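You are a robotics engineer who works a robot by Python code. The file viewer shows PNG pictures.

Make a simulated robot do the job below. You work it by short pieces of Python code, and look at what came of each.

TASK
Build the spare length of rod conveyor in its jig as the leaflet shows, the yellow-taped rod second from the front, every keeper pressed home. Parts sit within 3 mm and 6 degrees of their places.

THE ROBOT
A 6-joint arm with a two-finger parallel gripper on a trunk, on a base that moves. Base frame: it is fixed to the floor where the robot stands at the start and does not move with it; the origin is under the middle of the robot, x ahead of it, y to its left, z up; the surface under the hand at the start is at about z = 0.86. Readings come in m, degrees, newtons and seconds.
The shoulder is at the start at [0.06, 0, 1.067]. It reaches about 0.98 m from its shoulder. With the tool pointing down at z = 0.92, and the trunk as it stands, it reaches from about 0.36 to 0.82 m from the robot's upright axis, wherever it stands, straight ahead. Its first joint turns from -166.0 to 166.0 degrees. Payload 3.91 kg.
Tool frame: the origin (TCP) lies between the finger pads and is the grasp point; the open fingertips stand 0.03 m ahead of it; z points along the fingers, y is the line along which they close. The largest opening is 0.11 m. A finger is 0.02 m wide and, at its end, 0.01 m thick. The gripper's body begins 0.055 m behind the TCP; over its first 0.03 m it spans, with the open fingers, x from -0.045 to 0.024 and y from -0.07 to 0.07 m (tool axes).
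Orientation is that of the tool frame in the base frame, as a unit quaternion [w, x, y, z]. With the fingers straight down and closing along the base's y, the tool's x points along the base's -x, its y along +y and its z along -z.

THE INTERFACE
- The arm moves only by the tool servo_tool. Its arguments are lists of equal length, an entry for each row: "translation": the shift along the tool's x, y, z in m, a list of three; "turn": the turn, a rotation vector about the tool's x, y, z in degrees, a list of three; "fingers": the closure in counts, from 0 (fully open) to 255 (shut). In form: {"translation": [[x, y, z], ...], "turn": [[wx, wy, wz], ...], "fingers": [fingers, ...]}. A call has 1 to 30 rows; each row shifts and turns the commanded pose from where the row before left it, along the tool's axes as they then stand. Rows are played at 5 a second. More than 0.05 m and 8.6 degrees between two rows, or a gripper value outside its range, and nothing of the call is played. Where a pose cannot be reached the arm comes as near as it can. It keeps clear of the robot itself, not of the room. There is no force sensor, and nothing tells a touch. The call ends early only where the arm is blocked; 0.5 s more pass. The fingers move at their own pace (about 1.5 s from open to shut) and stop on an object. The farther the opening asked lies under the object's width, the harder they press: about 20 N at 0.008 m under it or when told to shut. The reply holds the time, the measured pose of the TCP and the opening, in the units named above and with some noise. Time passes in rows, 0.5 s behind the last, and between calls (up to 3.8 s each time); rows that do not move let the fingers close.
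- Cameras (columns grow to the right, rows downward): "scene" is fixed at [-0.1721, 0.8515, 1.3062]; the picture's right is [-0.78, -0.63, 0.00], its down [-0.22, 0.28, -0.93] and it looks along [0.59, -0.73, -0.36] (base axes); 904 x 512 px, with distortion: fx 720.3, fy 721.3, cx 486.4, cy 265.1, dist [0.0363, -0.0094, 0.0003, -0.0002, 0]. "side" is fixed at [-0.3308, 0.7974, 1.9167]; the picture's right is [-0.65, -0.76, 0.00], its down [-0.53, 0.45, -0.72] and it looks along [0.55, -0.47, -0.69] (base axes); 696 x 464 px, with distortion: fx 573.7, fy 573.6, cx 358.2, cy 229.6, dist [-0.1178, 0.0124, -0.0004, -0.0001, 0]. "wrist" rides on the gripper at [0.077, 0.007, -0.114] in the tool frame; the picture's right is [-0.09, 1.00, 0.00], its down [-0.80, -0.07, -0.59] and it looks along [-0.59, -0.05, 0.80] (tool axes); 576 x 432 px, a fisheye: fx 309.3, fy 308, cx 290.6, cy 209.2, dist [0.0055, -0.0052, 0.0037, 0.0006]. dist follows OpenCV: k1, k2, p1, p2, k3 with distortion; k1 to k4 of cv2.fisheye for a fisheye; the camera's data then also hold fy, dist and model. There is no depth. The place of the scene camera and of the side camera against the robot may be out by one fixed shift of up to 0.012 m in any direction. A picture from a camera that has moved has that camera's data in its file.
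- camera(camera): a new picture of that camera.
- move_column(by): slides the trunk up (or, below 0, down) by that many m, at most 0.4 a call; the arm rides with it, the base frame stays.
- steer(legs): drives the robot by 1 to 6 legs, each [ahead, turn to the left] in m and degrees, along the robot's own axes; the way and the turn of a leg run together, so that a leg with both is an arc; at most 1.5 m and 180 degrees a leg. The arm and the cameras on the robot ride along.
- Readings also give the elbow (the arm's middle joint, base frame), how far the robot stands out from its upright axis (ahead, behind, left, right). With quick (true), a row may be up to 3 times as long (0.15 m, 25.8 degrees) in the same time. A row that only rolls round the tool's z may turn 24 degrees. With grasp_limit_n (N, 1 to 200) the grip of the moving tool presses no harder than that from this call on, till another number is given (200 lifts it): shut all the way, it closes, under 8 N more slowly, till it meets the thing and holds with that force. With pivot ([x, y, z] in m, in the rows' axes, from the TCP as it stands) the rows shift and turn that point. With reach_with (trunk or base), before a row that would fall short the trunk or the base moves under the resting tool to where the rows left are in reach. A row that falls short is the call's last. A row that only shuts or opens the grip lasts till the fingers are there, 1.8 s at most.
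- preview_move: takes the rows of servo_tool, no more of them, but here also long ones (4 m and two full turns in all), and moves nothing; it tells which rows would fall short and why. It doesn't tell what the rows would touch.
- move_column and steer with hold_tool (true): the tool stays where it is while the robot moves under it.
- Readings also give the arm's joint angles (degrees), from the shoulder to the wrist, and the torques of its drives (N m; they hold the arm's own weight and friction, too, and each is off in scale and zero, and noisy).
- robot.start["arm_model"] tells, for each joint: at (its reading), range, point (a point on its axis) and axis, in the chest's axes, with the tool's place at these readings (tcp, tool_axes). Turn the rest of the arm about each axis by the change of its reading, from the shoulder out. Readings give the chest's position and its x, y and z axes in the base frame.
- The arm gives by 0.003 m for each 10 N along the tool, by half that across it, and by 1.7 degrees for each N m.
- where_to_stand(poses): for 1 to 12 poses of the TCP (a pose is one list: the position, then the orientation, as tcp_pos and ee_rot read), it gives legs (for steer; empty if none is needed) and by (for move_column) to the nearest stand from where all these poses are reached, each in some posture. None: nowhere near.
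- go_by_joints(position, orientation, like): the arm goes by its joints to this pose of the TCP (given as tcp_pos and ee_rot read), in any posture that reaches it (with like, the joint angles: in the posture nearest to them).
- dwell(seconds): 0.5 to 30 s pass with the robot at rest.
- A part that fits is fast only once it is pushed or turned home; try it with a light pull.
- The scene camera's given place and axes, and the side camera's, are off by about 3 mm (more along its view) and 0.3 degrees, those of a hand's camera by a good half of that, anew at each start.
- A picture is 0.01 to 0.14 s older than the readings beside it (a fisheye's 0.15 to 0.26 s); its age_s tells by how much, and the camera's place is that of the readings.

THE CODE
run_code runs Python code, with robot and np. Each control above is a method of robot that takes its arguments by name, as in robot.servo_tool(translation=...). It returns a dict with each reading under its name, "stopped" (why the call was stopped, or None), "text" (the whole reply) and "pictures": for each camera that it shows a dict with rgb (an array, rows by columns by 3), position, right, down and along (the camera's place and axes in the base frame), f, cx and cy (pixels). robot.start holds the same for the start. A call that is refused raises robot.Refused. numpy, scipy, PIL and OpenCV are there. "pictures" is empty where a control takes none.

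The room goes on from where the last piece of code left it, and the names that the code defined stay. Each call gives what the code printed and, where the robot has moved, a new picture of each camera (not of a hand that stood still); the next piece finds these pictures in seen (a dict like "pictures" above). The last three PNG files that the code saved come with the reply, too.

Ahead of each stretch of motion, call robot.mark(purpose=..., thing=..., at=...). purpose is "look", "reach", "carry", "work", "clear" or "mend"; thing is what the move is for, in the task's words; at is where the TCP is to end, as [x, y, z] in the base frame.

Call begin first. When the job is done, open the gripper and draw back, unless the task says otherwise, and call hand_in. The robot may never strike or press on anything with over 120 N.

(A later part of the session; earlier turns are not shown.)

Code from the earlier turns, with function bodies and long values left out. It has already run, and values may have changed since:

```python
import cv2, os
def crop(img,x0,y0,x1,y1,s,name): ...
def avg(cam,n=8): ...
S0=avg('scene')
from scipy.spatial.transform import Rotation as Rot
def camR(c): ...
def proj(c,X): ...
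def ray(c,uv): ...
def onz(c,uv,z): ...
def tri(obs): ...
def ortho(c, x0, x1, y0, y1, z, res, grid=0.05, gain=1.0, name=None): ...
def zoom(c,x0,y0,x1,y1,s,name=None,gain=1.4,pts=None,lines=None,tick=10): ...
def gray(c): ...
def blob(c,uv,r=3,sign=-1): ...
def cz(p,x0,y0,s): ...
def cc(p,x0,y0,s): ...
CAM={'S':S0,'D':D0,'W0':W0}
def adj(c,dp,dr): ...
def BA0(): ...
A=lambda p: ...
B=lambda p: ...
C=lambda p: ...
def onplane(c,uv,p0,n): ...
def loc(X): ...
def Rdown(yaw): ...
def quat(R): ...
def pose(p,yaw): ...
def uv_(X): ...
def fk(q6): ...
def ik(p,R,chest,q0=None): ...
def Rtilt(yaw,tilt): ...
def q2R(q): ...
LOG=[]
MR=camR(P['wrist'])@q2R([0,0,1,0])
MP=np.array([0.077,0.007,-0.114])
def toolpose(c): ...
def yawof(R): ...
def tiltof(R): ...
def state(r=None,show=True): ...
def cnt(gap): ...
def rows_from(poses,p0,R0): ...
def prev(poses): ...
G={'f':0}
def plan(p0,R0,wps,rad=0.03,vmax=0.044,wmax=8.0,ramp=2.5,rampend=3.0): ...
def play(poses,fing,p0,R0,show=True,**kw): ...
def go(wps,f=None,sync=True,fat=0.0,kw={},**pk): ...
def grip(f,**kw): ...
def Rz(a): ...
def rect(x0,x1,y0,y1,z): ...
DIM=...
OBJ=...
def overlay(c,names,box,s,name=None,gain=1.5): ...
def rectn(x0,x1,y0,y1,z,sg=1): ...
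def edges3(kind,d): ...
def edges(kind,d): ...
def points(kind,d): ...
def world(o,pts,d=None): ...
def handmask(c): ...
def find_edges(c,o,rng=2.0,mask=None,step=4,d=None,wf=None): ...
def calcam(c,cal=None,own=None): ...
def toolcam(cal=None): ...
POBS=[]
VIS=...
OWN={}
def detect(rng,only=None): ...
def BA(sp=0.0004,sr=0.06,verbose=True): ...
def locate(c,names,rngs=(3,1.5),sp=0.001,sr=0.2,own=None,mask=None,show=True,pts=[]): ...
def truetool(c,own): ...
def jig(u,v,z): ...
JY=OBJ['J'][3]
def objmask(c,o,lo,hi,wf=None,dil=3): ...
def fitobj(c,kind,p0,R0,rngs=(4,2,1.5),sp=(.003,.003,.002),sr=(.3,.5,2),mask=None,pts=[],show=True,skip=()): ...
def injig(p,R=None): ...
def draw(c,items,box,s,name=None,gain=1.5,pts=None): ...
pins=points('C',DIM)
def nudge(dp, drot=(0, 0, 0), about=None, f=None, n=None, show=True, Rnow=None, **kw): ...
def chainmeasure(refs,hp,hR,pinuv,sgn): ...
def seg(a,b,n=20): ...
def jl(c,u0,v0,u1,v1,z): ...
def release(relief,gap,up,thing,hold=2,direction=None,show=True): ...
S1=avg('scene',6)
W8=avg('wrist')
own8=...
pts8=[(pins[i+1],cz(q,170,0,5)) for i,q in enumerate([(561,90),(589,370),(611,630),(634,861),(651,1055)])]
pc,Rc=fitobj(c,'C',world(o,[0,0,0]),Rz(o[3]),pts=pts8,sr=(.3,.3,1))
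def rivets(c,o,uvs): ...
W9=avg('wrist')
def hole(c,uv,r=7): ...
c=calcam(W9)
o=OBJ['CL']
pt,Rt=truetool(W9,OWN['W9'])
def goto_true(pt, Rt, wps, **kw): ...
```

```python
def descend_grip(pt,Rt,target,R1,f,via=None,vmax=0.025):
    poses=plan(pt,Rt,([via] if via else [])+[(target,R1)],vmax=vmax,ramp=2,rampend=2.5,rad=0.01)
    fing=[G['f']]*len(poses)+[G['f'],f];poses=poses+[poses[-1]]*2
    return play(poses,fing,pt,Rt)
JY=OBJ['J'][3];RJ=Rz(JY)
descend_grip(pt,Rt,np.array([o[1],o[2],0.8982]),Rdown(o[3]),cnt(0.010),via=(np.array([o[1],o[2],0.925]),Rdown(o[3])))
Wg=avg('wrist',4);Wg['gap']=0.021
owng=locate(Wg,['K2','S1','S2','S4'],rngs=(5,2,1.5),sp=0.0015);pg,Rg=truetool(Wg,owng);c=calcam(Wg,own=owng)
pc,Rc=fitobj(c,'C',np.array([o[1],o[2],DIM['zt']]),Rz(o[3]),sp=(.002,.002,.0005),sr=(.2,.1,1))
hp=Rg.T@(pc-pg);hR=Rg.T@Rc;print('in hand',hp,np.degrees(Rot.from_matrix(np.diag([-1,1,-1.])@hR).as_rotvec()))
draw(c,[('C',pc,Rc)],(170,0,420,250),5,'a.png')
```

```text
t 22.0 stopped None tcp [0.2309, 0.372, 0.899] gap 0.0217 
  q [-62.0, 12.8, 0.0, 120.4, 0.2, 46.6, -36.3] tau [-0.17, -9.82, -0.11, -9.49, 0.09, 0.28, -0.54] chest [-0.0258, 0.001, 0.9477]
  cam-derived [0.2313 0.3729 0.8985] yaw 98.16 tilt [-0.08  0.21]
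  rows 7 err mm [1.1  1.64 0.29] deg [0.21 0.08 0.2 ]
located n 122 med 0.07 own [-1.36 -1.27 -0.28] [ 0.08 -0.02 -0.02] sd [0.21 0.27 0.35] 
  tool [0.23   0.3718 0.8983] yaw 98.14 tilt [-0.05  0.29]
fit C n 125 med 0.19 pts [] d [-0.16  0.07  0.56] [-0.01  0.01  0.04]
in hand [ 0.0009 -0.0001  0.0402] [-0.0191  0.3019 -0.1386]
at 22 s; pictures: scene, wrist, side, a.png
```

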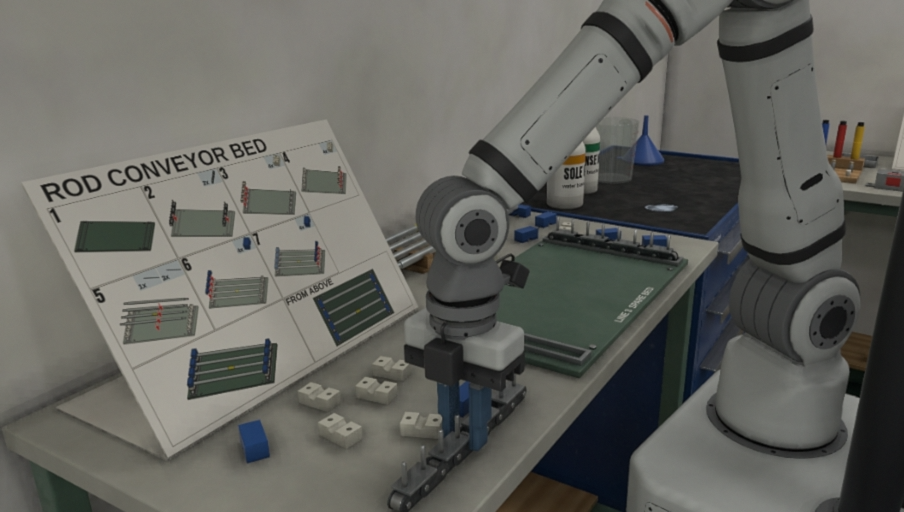

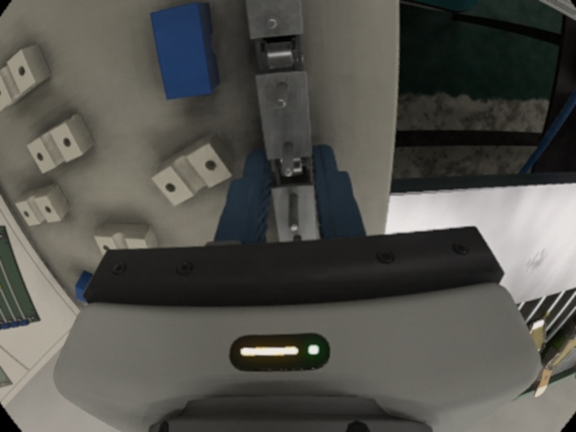

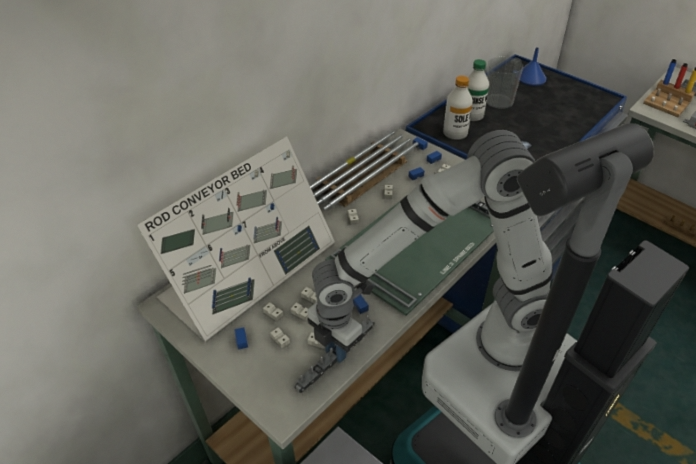

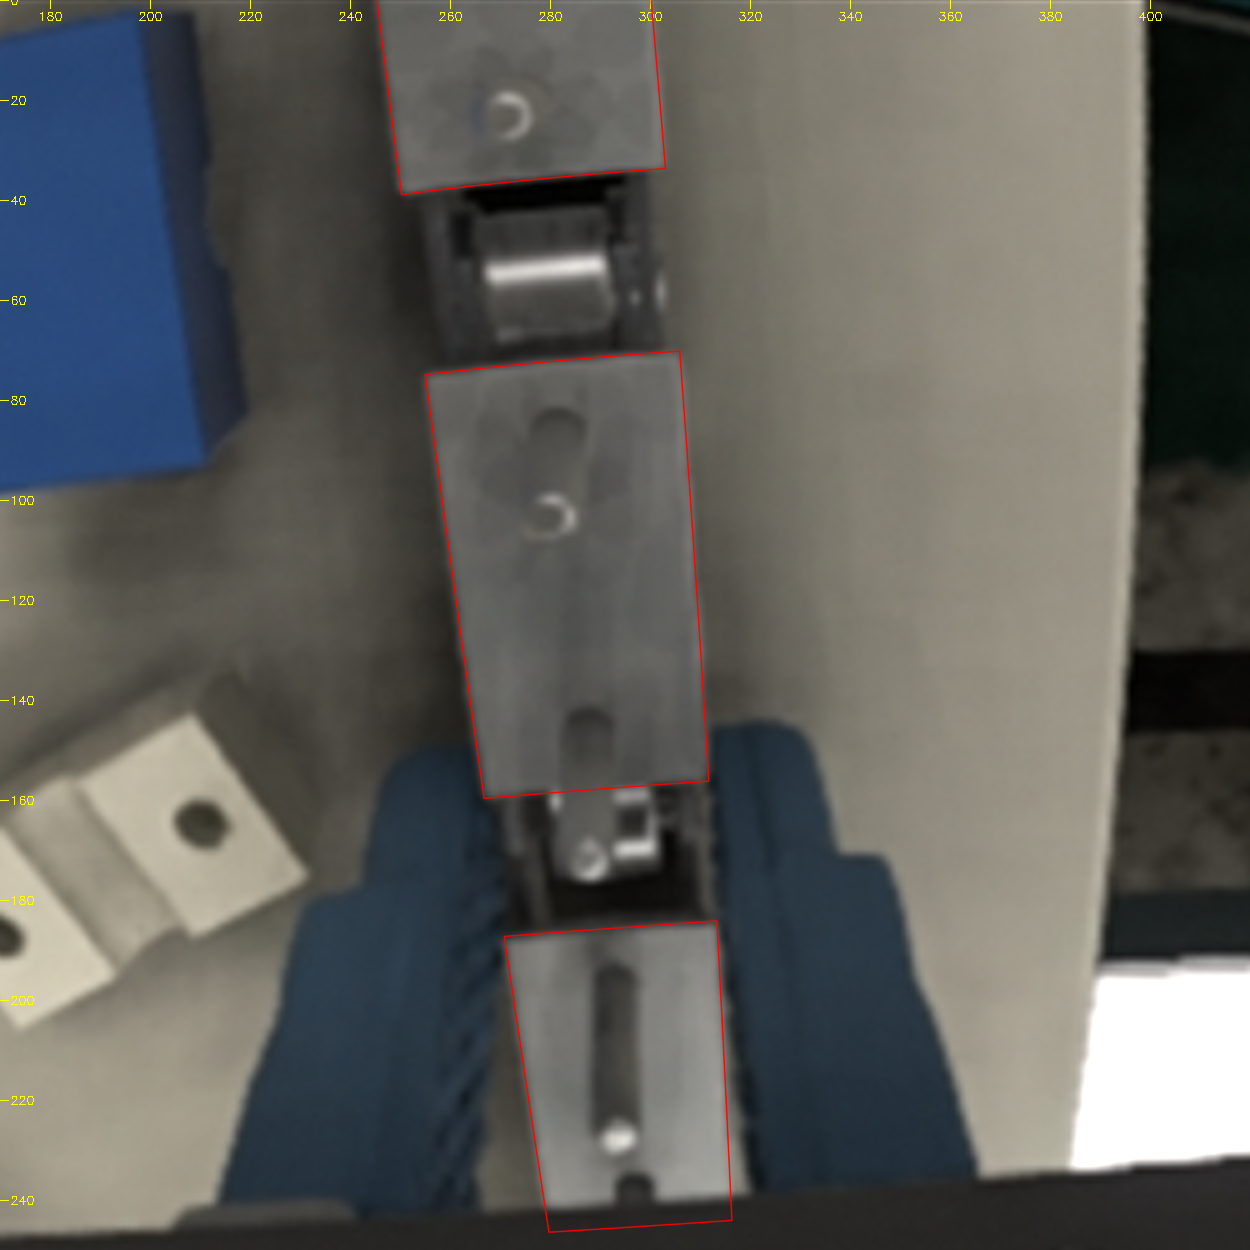

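```python
def tool_for(po,Ro,hp,hR):
    R=Ro@hR.T;return po-R@hp,R
pT,RT=tool_for(jig(0,DIM['tS']/2,0.878),RJ,hp,hR)
robot.mark(purpose='carry',thing='left chain',at=[float(x) for x in pT-[0,0,0.010]])
goto_true(pg,Rg,[(pg+[0,0,0.05],Rg),(pT+[0,0,0.035],RT),(pT,RT)],rad=0.02,vmax=0.035,wmax=7.5)
def chainmeasure(refs,hp,hR,pinuv,sgn):
    Wc=avg('wrist',6);Wc['gap']=0.021
    c=calcam(Wc);p,R=truetool(Wc,np.zeros(6))
    m=handmask(Wc)|objmask(c,None,(-.12,-.011,0),(.12,.011,.02),wf=lambda X:X@(R@hR).T+p+R@hp,dil=5)
    own=locate(Wc,refs,mask=m,rngs=(5,2,1.5),sp=0.0012);c=calcam(Wc,own=own);p,R=truetool(Wc,own)
    pc,Rc=fitobj(c,'C',p+R@hp,R@hR,pts=pinuv,rngs=(2,1.5),sp=(.001,.001,.001))
    q,a=injig(pc,Rc);print('chain in jig',(q-[0,sgn*DIM['tS']/2,0])*1000,a,'in hand',R.T@(pc-p))
    draw(c,[('C',pc,Rc),('J',world(OBJ['J'],[0,0,0]),Rz(JY))]+[(OBJ[n][0],world(OBJ[n],[0,0,0]),Rz(OBJ[n][3])) for n in refs],(170,0,576,250),3.7,'a.png')
    return pc,Rc,Wc,own
pc,Rc,Wa,owna=chainmeasure(['J','K1','K2','S1','S2','S3'],hp,hR,[],1)
S1=avg('scene',4);draw(calcam(S1),[('C',pc,Rc),('J',world(OBJ['J'],[0,0,0]),Rz(JY))],(400,260,620,385),7,'b.png',pts=proj(calcam(S1),pins@Rc.T+pc))
```

```text
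t 25.9 stopped None tcp [0.3446, 0.168, 0.9164] gap 0.0217 
  q [-28.4, 2.7, 0.0, 130.1, -0.5, 47.0, 20.5] tau [0.14, -7.86, 0.4, -11.25, 0.23, 0.13, -0.61] chest [-0.0257, 0.001, 0.9477]
  cam-derived [0.3461 0.1664 0.9163] yaw 8.29 tilt [ 0.47 -0.19]
  rows 18 err mm [ 0.8  -2.23 -1.88] deg [-0.26 -0.17  0.11]
located n 195 med 0.15 own [-0.95  2.92  3.4 ] [-0.16 -0.   -0.16] sd [0.31 0.21 0.23] 
  tool [0.3452 0.1688 0.9197] yaw 8.13 tilt [ 0.47 -0.35]
fit C n 105 med 0.37 pts [] d [-0.38 -0.52  0.42] [-0.01  0.16 -0.43]
chain in jig [ -0.4134  -0.6389 879.943 ] [-0.4445  0.0493 -0.4774] in hand [ 0.0013 -0.0006  0.0398]
at 26 s; pictures: scene, wrist, side, a.png, b.png
```

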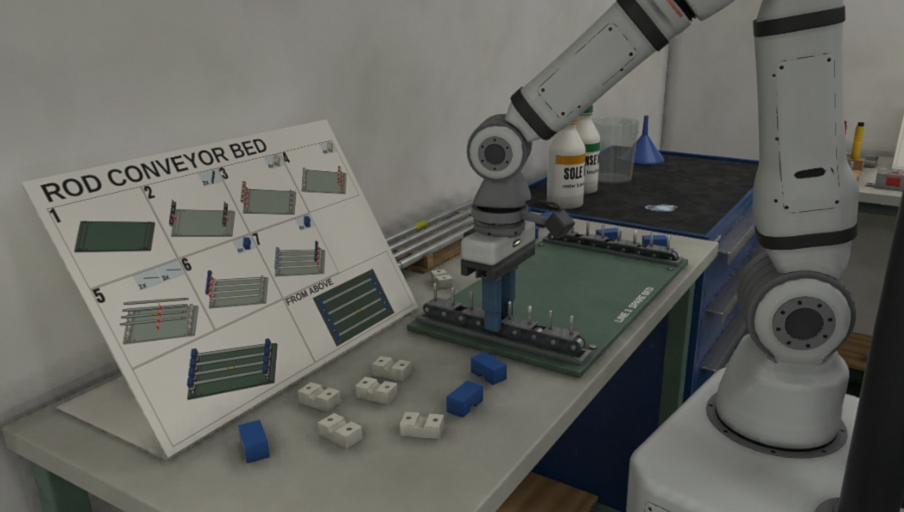

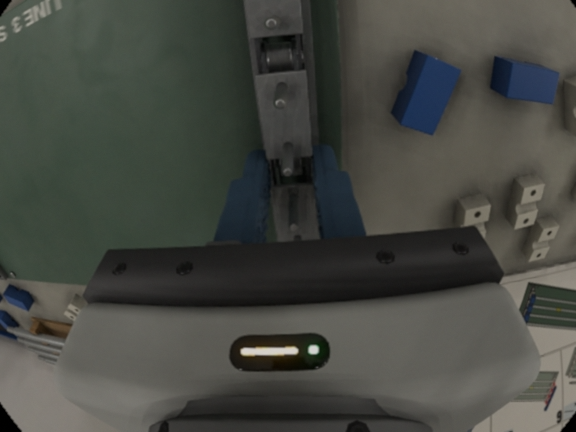

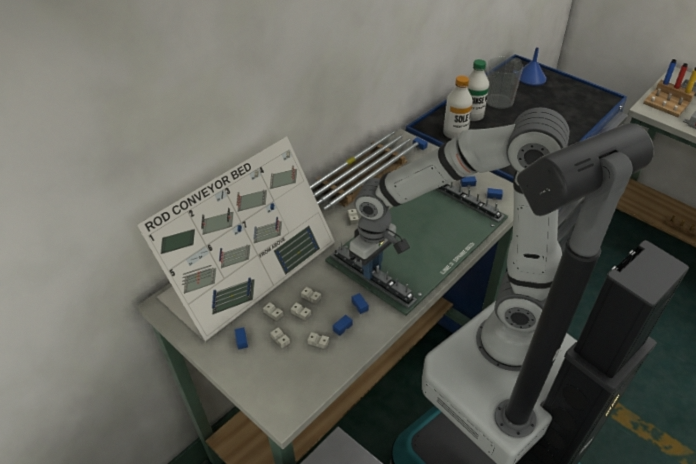

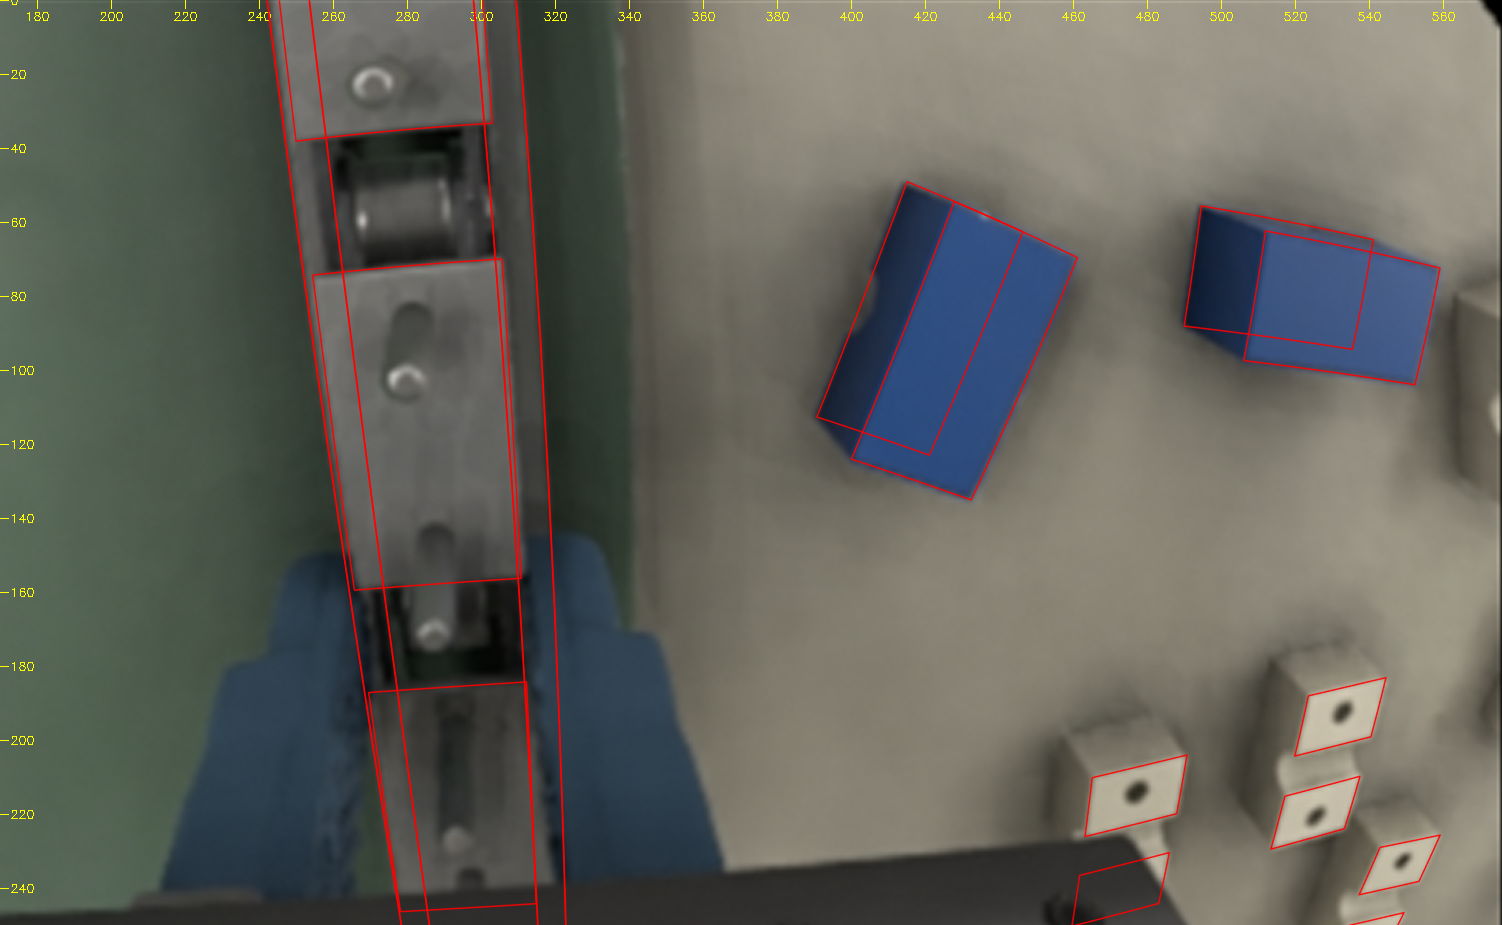

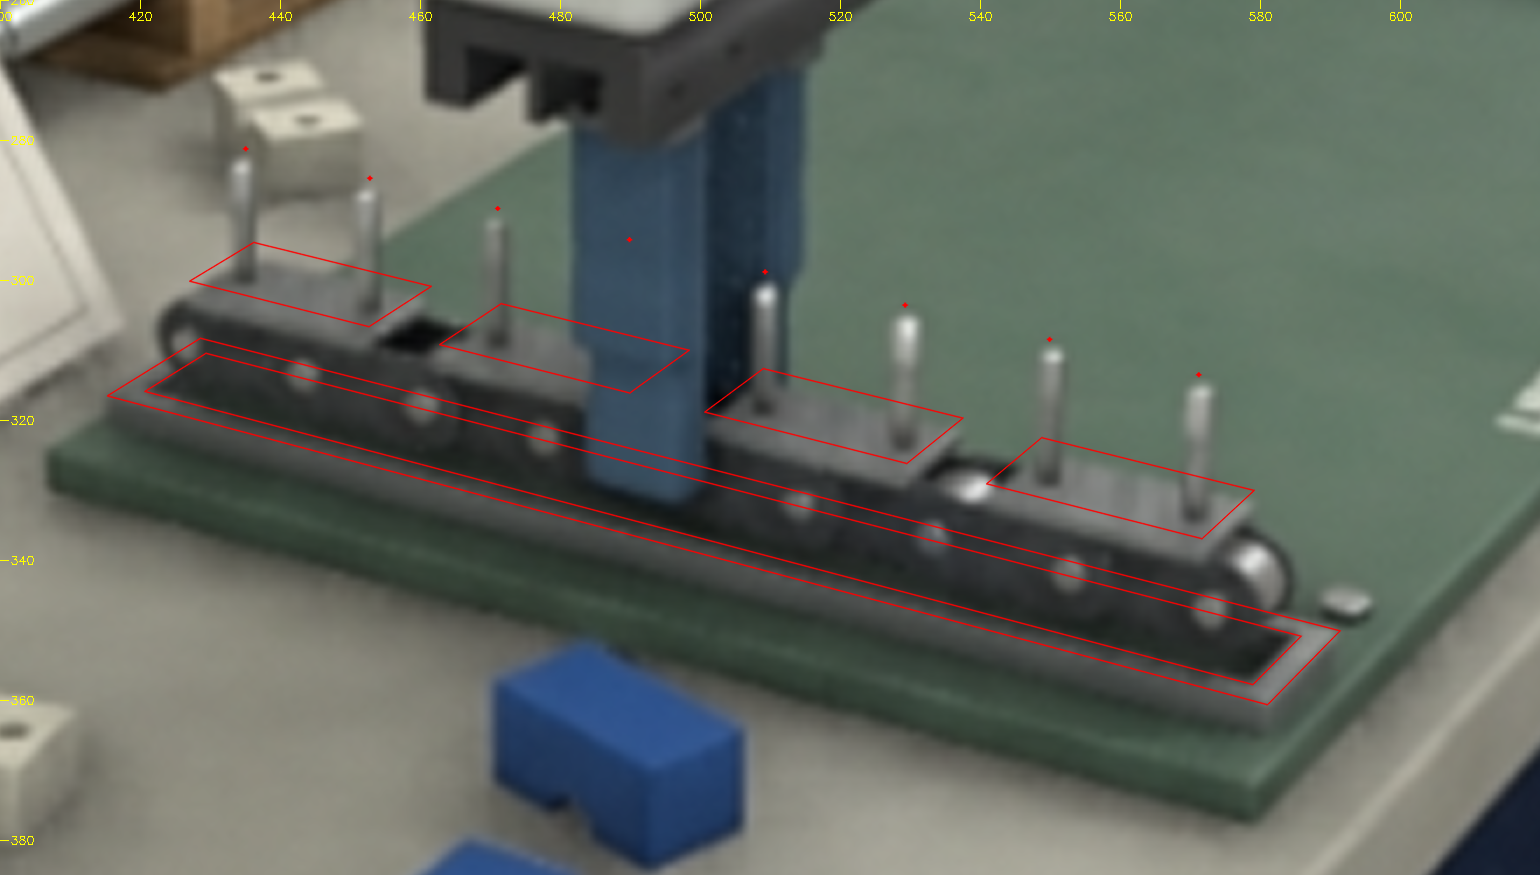

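```python
print(Wa['age_s'],Wa['position'],seen['wrist']['age_s'],seen['wrist']['position'])
for i in range(3):
    r=robot.camera(camera='wrist');p=r['pictures']['wrist'];print(p['age_s'],p['position'],r['taken'],np.abs(cv2.GaussianBlur(p['rgb'].astype(np.float32)-Wa['f32'],(0,0),1)).max())
pc,Rc,Wb,ownb=chainmeasure(['J','K1','K2','S1','S2','S3'],hp,hR,[],1)
```

```text
0.189 [0.268  0.1626 1.0297] 0.189 [0.268  0.1626 1.0297]
0.189 [0.268  0.1626 1.0297]  35.13413
0.189 [0.268  0.1626 1.0297]  5.4467726
0.189 [0.268  0.1626 1.0297]  16.503317
located n 194 med 0.14 own [-0.94  2.91  3.34] [-0.15 -0.01 -0.16] sd [0.3  0.21 0.23] 
  tool [0.3452 0.1688 0.9197] yaw 8.13 tilt [ 0.47 -0.34]
fit C n 104 med 0.33 pts [] d [-0.37 -0.5   0.43] [-0.01  0.15 -0.42]
chain in jig [ -0.3856  -0.609  879.8847] [-0.4339  0.0273 -0.4632] in hand [ 0.0013 -0.0006  0.0398]
at 26 s; pictures: a.png
```

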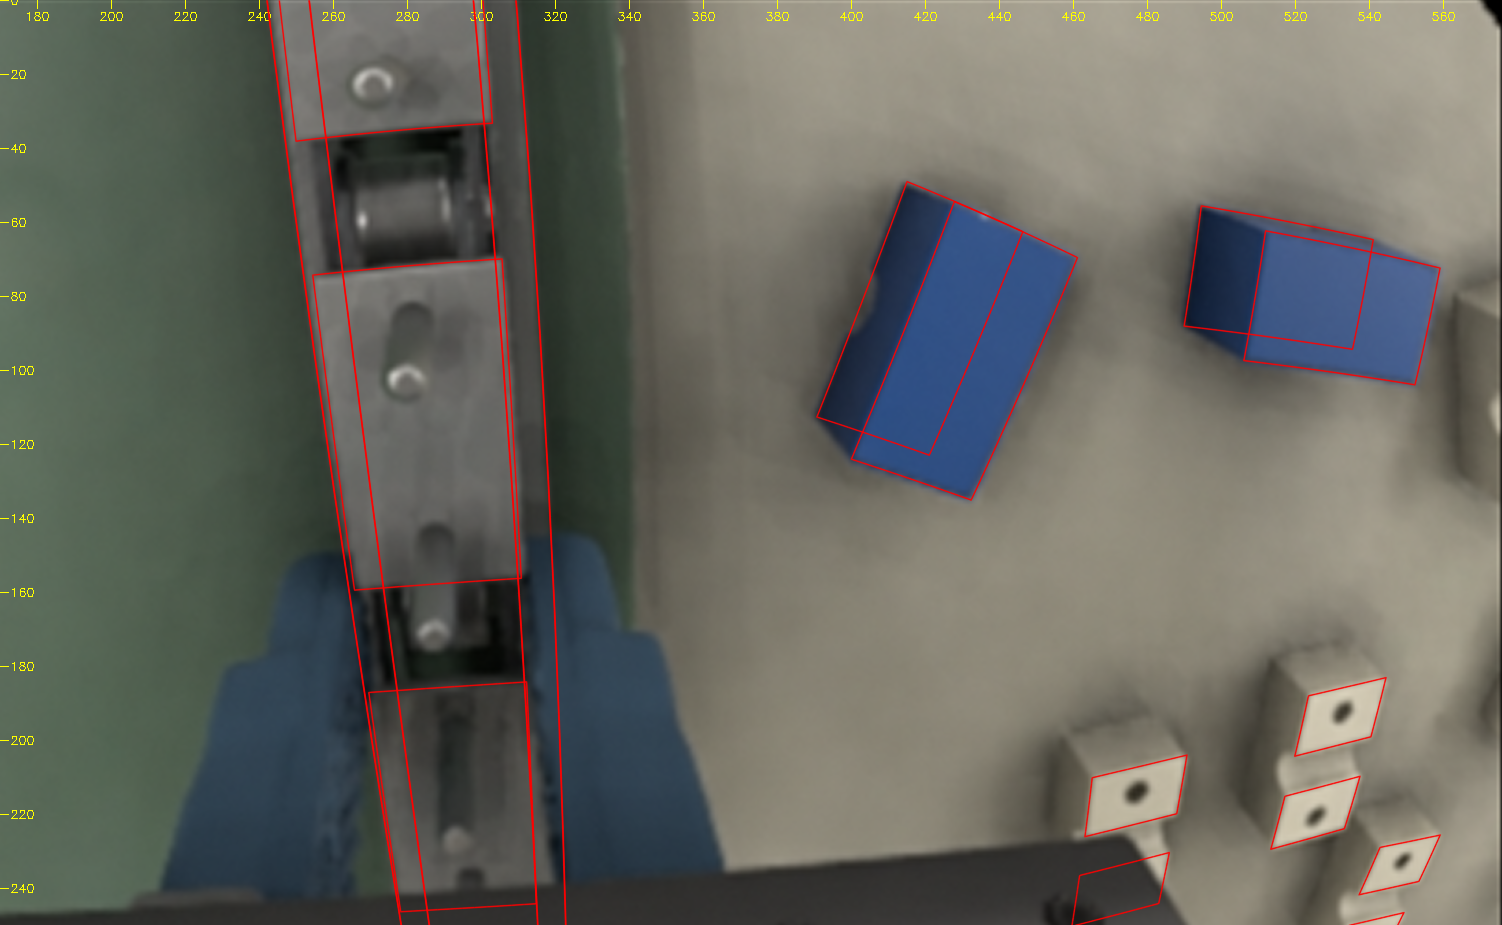

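```python
r=robot.dwell(seconds=0.5);state(r)
pc,Rc,Wb,ownb=chainmeasure(['J','K1','K2','S1','S2','S3'],hp,hR,[],1)
S1=avg('scene',4);draw(calcam(S1),[('C',pc,Rc),('J',world(OBJ['J'],[0,0,0]),Rz(JY))],(400,260,620,385),7,'b.png',pts=proj(calcam(S1),pins@Rc.T+pc))
```

```text
t 26.4 stopped None tcp [0.3446, 0.1681, 0.9166] gap 0.0217 
  q [-28.4, 2.6, 0.0, 130.1, -0.5, 47.0, 20.5] tau [-0.2, -7.98, 0.38, -11.52, 0.1, 0.3, -0.62] chest [-0.0257, 0.001, 0.9477]
  cam-derived [0.3462 0.1665 0.9166] yaw 8.31 tilt [ 0.44 -0.21]
located n 172 med 0.15 own [-1.54  1.85  0.15] [-0.05 -0.03 -0.09] sd [0.35 0.21 0.26] 
  tool [0.3447 0.1681 0.9168] yaw 8.22 tilt [ 0.46 -0.26]
fit C n 117 med 0.41 pts [] d [-0.57 -0.41  0.92] [-0.02  0.45 -0.18]
chain in jig [ -1.1846  -1.047  877.4841] [-0.3643  0.3235 -0.1337] in hand [ 0.0015 -0.0005  0.0393]
at 26 s; pictures: scene, wrist, side, a.png, b.png
```

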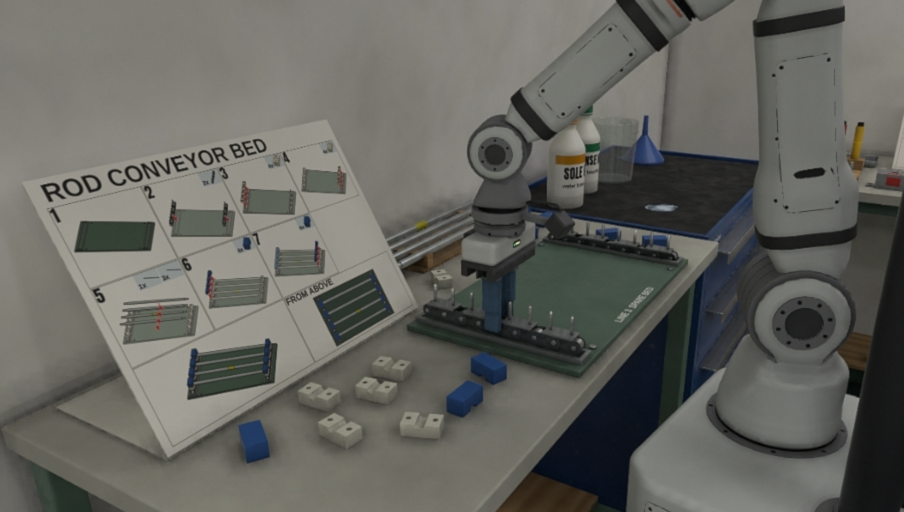

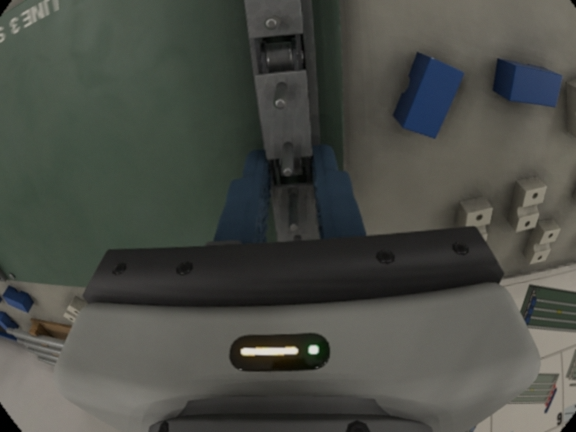

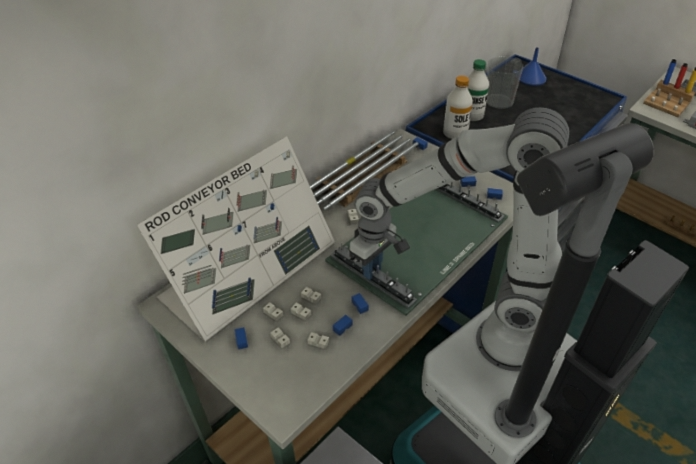

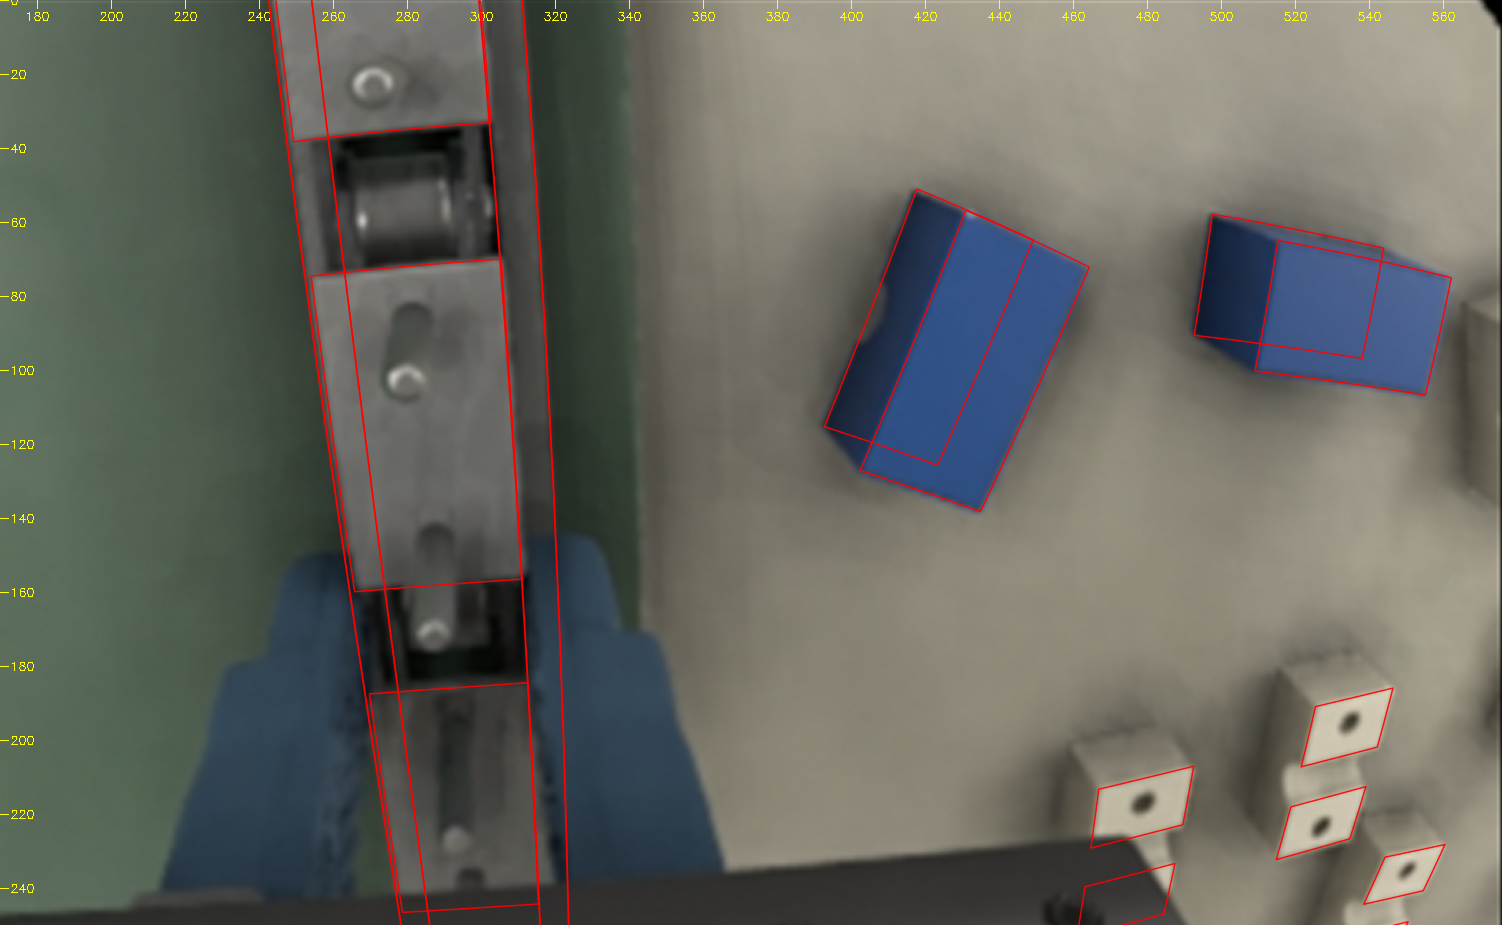

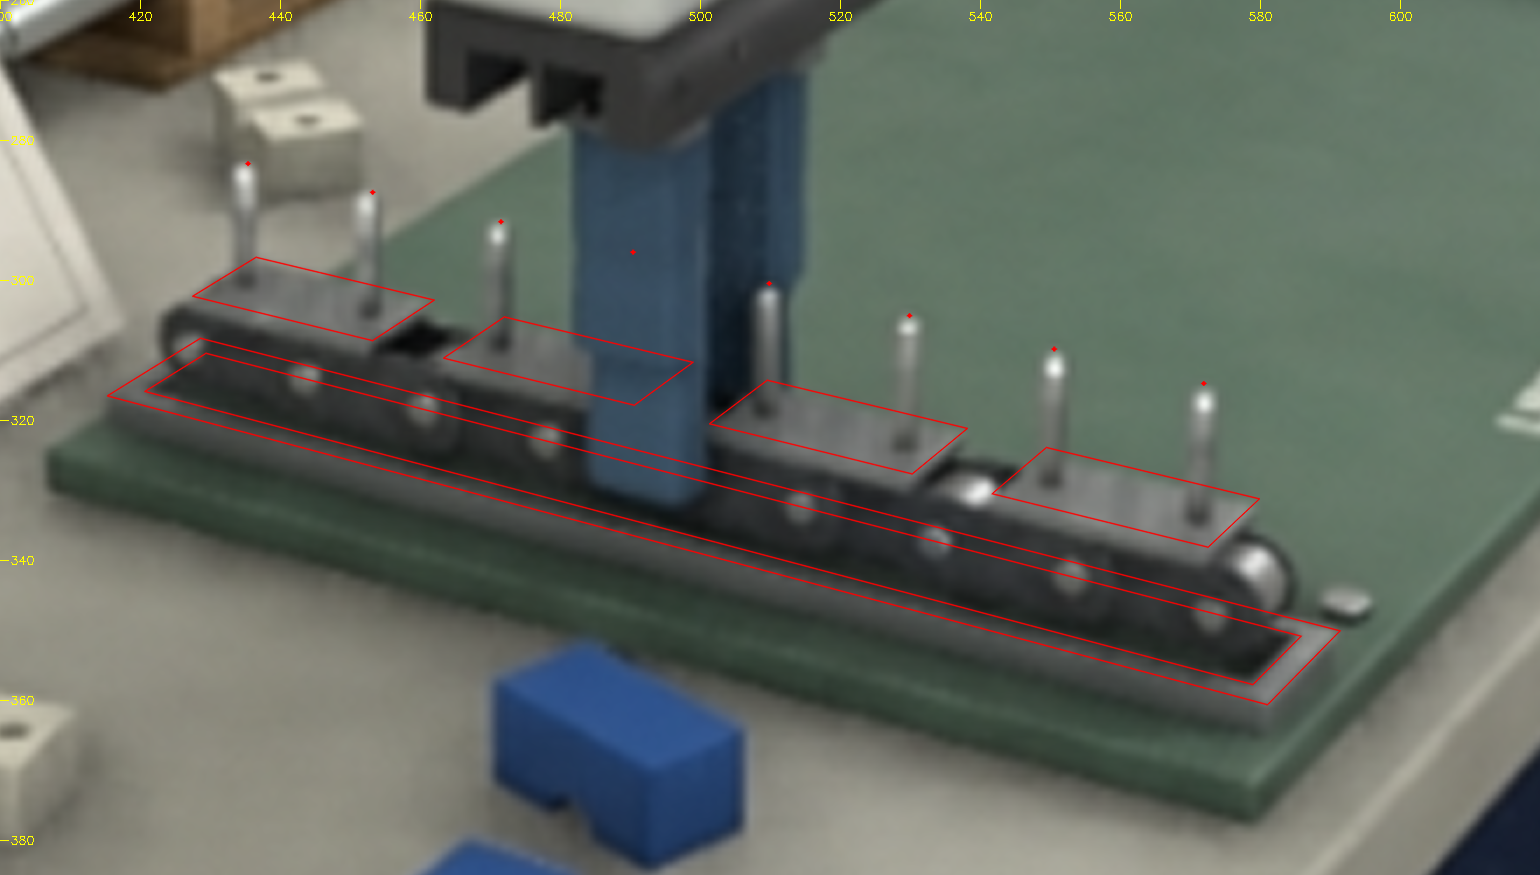

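```python
OFF=np.array([0.0008,0.0006,0.0])
def play(poses,fing,p0,R0,show=True,settle=2,**kw):
    if np.isscalar(fing): fing=[fing]*len(poses)
    fing=[int(f) for f in fing]+[int(fing[-1])]*settle;poses=list(poses)+[poses[-1]]*settle
    tr,tu=rows_from(poses,p0,R0);r=None
    k=int(np.ceil(len(tr)/30));m=int(np.ceil(len(tr)/k))
    for i in range(0,len(tr),m):
        r=robot.servo_tool(translation=tr[i:i+m],turn=tu[i:i+m],fingers=fing[i:i+m],**kw)
        if r['stopped']: break
    G['f']=fing[-1];G['cmd']=poses[-1];G['r']=r
    p,R=state(r,show)
    if show: print('  rows',len(tr),'err mm',np.round((p-poses[-1][0])*1000,2),'deg',np.round(np.degrees(Rot.from_matrix(R@poses[-1][1].T).as_rotvec()),2))
    return r
def state(r=None,show=True):
    if r is not None: G['r']=r;LOG.append((r,None))
    r=G['r'];p=np.array(r['tcp_pos'])-OFF;R=q2R(r['ee_rot'])
    if show: print('t',r['clock'],'stopped',r['stopped'],'tcp',r['tcp_pos'],'yaw %.2f'%yawof(R),'tilt',np.round(tiltof(R),2),'gap',r['finger_gap'],'\n  q',r['joint angles'],'tau',r['joint torques'])
    return p,R
def wr(n=6):
    c=avg('wrist',n);p,R=state(show=False);pc_,Rc_=toolpose(c)
    Rm=Rot.from_matrix(np.array([R,Rc_])).mean(weights=[2,1]).as_matrix()
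    c['position']=p+Rm@MP;c['right'],c['down'],c['along']=MR@Rm.T;c['gap']=G['r']['finger_gap'];return c
state(r)
nudge(RJ@[0.0007,0.0007,-0.0105],RJ@[0.3,0.0,-0.05],about=pc,n=4)
Wc=wr();c=calcam(Wc);p,R=truetool(Wc,np.zeros(6))
m=handmask(Wc)|objmask(c,None,(-.12,-.011,0),(.12,.011,.02),wf=lambda X:X@(R@hR).T+p+R@hp,dil=5)
own=locate(Wc,['J','K1','K2','S1','S2','S3'],mask=m,rngs=(3,2,1.5),sp=0.0007);p,R=truetool(Wc,own);pc,Rc=p+R@hp,R@hR;print(injig(pc,Rc))
S1=avg('scene',4);draw(calcam(S1),[('C',pc,Rc)],(400,260,620,385),7,'b.png',pts=proj(calcam(S1),pins@Rc.T+pc))
```

```text
t 26.4 stopped None tcp [0.3446, 0.1681, 0.9166] yaw 8.38 tilt [ 0.47 -0.08] gap 0.0217 
  q [-28.4, 2.6, 0.0, 130.1, -0.5, 47.0, 20.5] tau [-0.2, -7.98, 0.38, -11.52, 0.1, 0.3, -0.62]
t 27.7 stopped None tcp [0.3449, 0.1692, 0.9082] yaw 8.26 tilt [0.33 0.25] gap 0.0217 
  q [-28.2, 3.6, 0.0, 130.6, 0.2, 45.4, 19.8] tau [-0.1, -7.1, 0.05, -9.57, -0.26, 0.25, -0.46]
  rows 6 err mm [-0.32  0.51  2.1 ] deg [ 0.04  0.1  -0.06]
located n 201 med 0.18 own [0.4  1.48 0.39] [-0.6  -0.11 -0.09] sd [0.28 0.18 0.17] 
  tool [0.3447 0.1688 0.9087] yaw 8.19 tilt [ 0.41 -0.34]
(array([-0.0005,  0.1954,  0.8685]), array([-0.4164, -0.059 ,  0.0147]))
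at 28 s; pictures: scene, wrist, side, b.png
```

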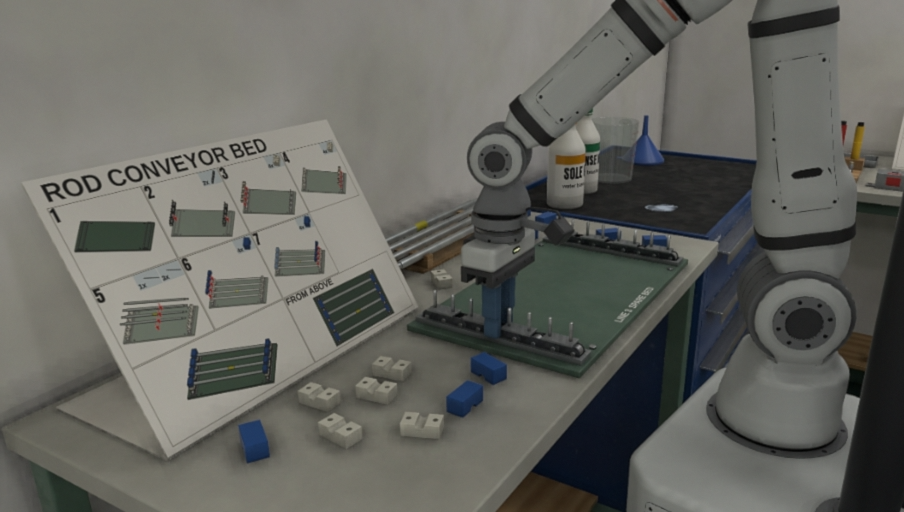

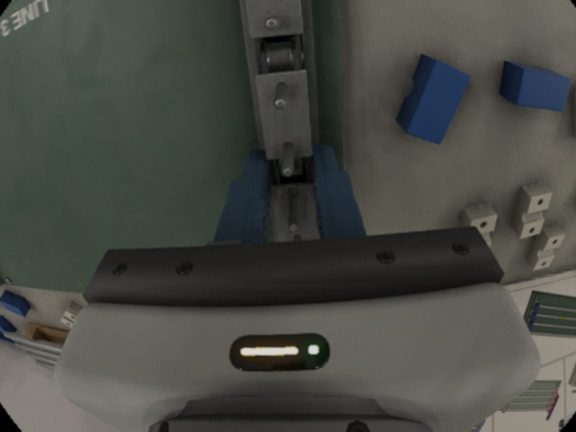

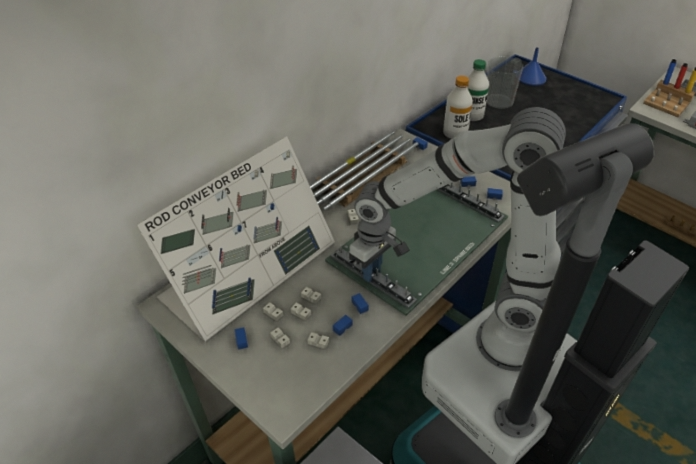

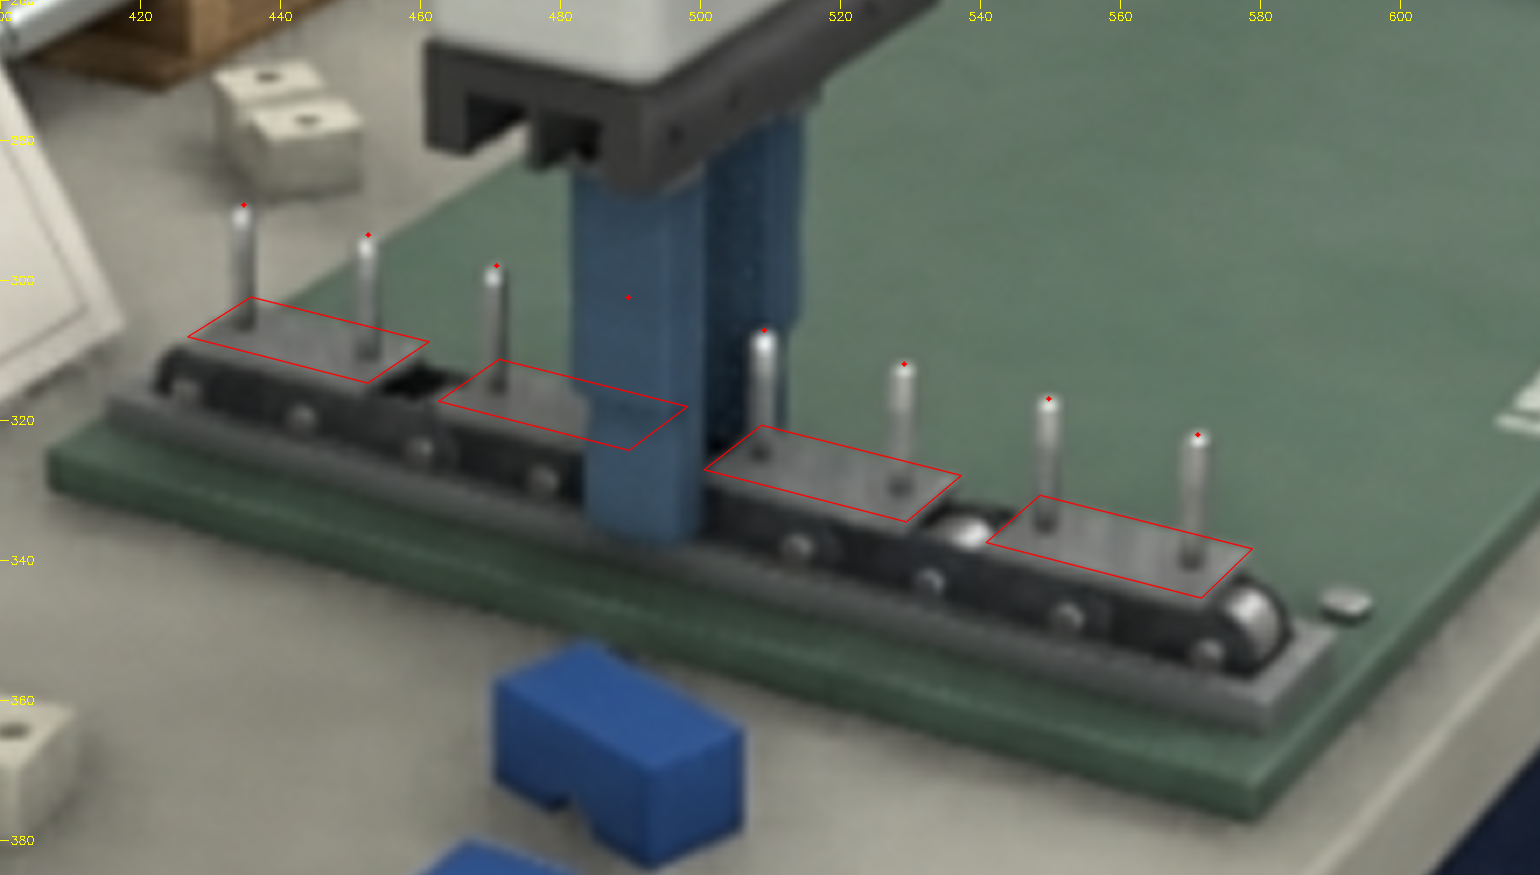

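```python
release([0,0,0.002],0.032,0.05,'left chain')
def world(o,pts,d=None):
    d=d or DIM;z=o[4] if len(o)>4 else 0
    if isinstance(z,str): z=d[z]
    return np.asarray(pts,float)@Rz(o[3]).T+[o[1],o[2],d['zt']+z]
DIM['fl']=0.010
OBJ['CL2']=['C',pc[0],pc[1],JY,'fl'];OBJ['CR2'][4]='fl'
W10=wr();CAM['W10']=W10
m=handmask(W10)|objmask(calcam(W10),OBJ['CL2'],(-.12,-.011,0),(.12,.011,.02),dil=3)
OWN['W10']=locate(W10,['J','K1','K2','S1','S2','S3','S5'],mask=m,rngs=(4,2,1.5),sp=0.0012,sr=0.4)
c=calcam(W10,own=OWN['W10'])
zoom(c,220,0,370,250,5.5,'a.png',gain=1.8,pts=proj(c,world(OBJ['CL2'],points('C',DIM))),tick=20)
overlay(c,['J','CL2','K1','K2','S1','S2','S3','S4','S5'],(200,0,576,250),4,'b.png')
```

```text
t 29.6 stopped None tcp [0.3461, 0.1704, 0.9597] yaw 8.26 tilt [0.33 0.25] gap 0.032 
  q [-28.4, -0.9, 0.0, 126.3, 0.0, 54.3, 20.2] tau [-0.03, -5.88, 0.14, -10.26, 0.05, 0.17, -0.52]
  rows 9 err mm [1.2 1.2 1.5] deg [ 0. -0.  0.]
located n 276 med 0.16 own [-0.45  0.33 -0.12] [-0.16 -0.18 -0.05] sd [0.35 0.17 0.21] 
  tool [0.3452 0.1697 0.9598] yaw 8.21 tilt [0.49 0.09]
at 30 s; pictures: scene, wrist, side, a.png, b.png
```

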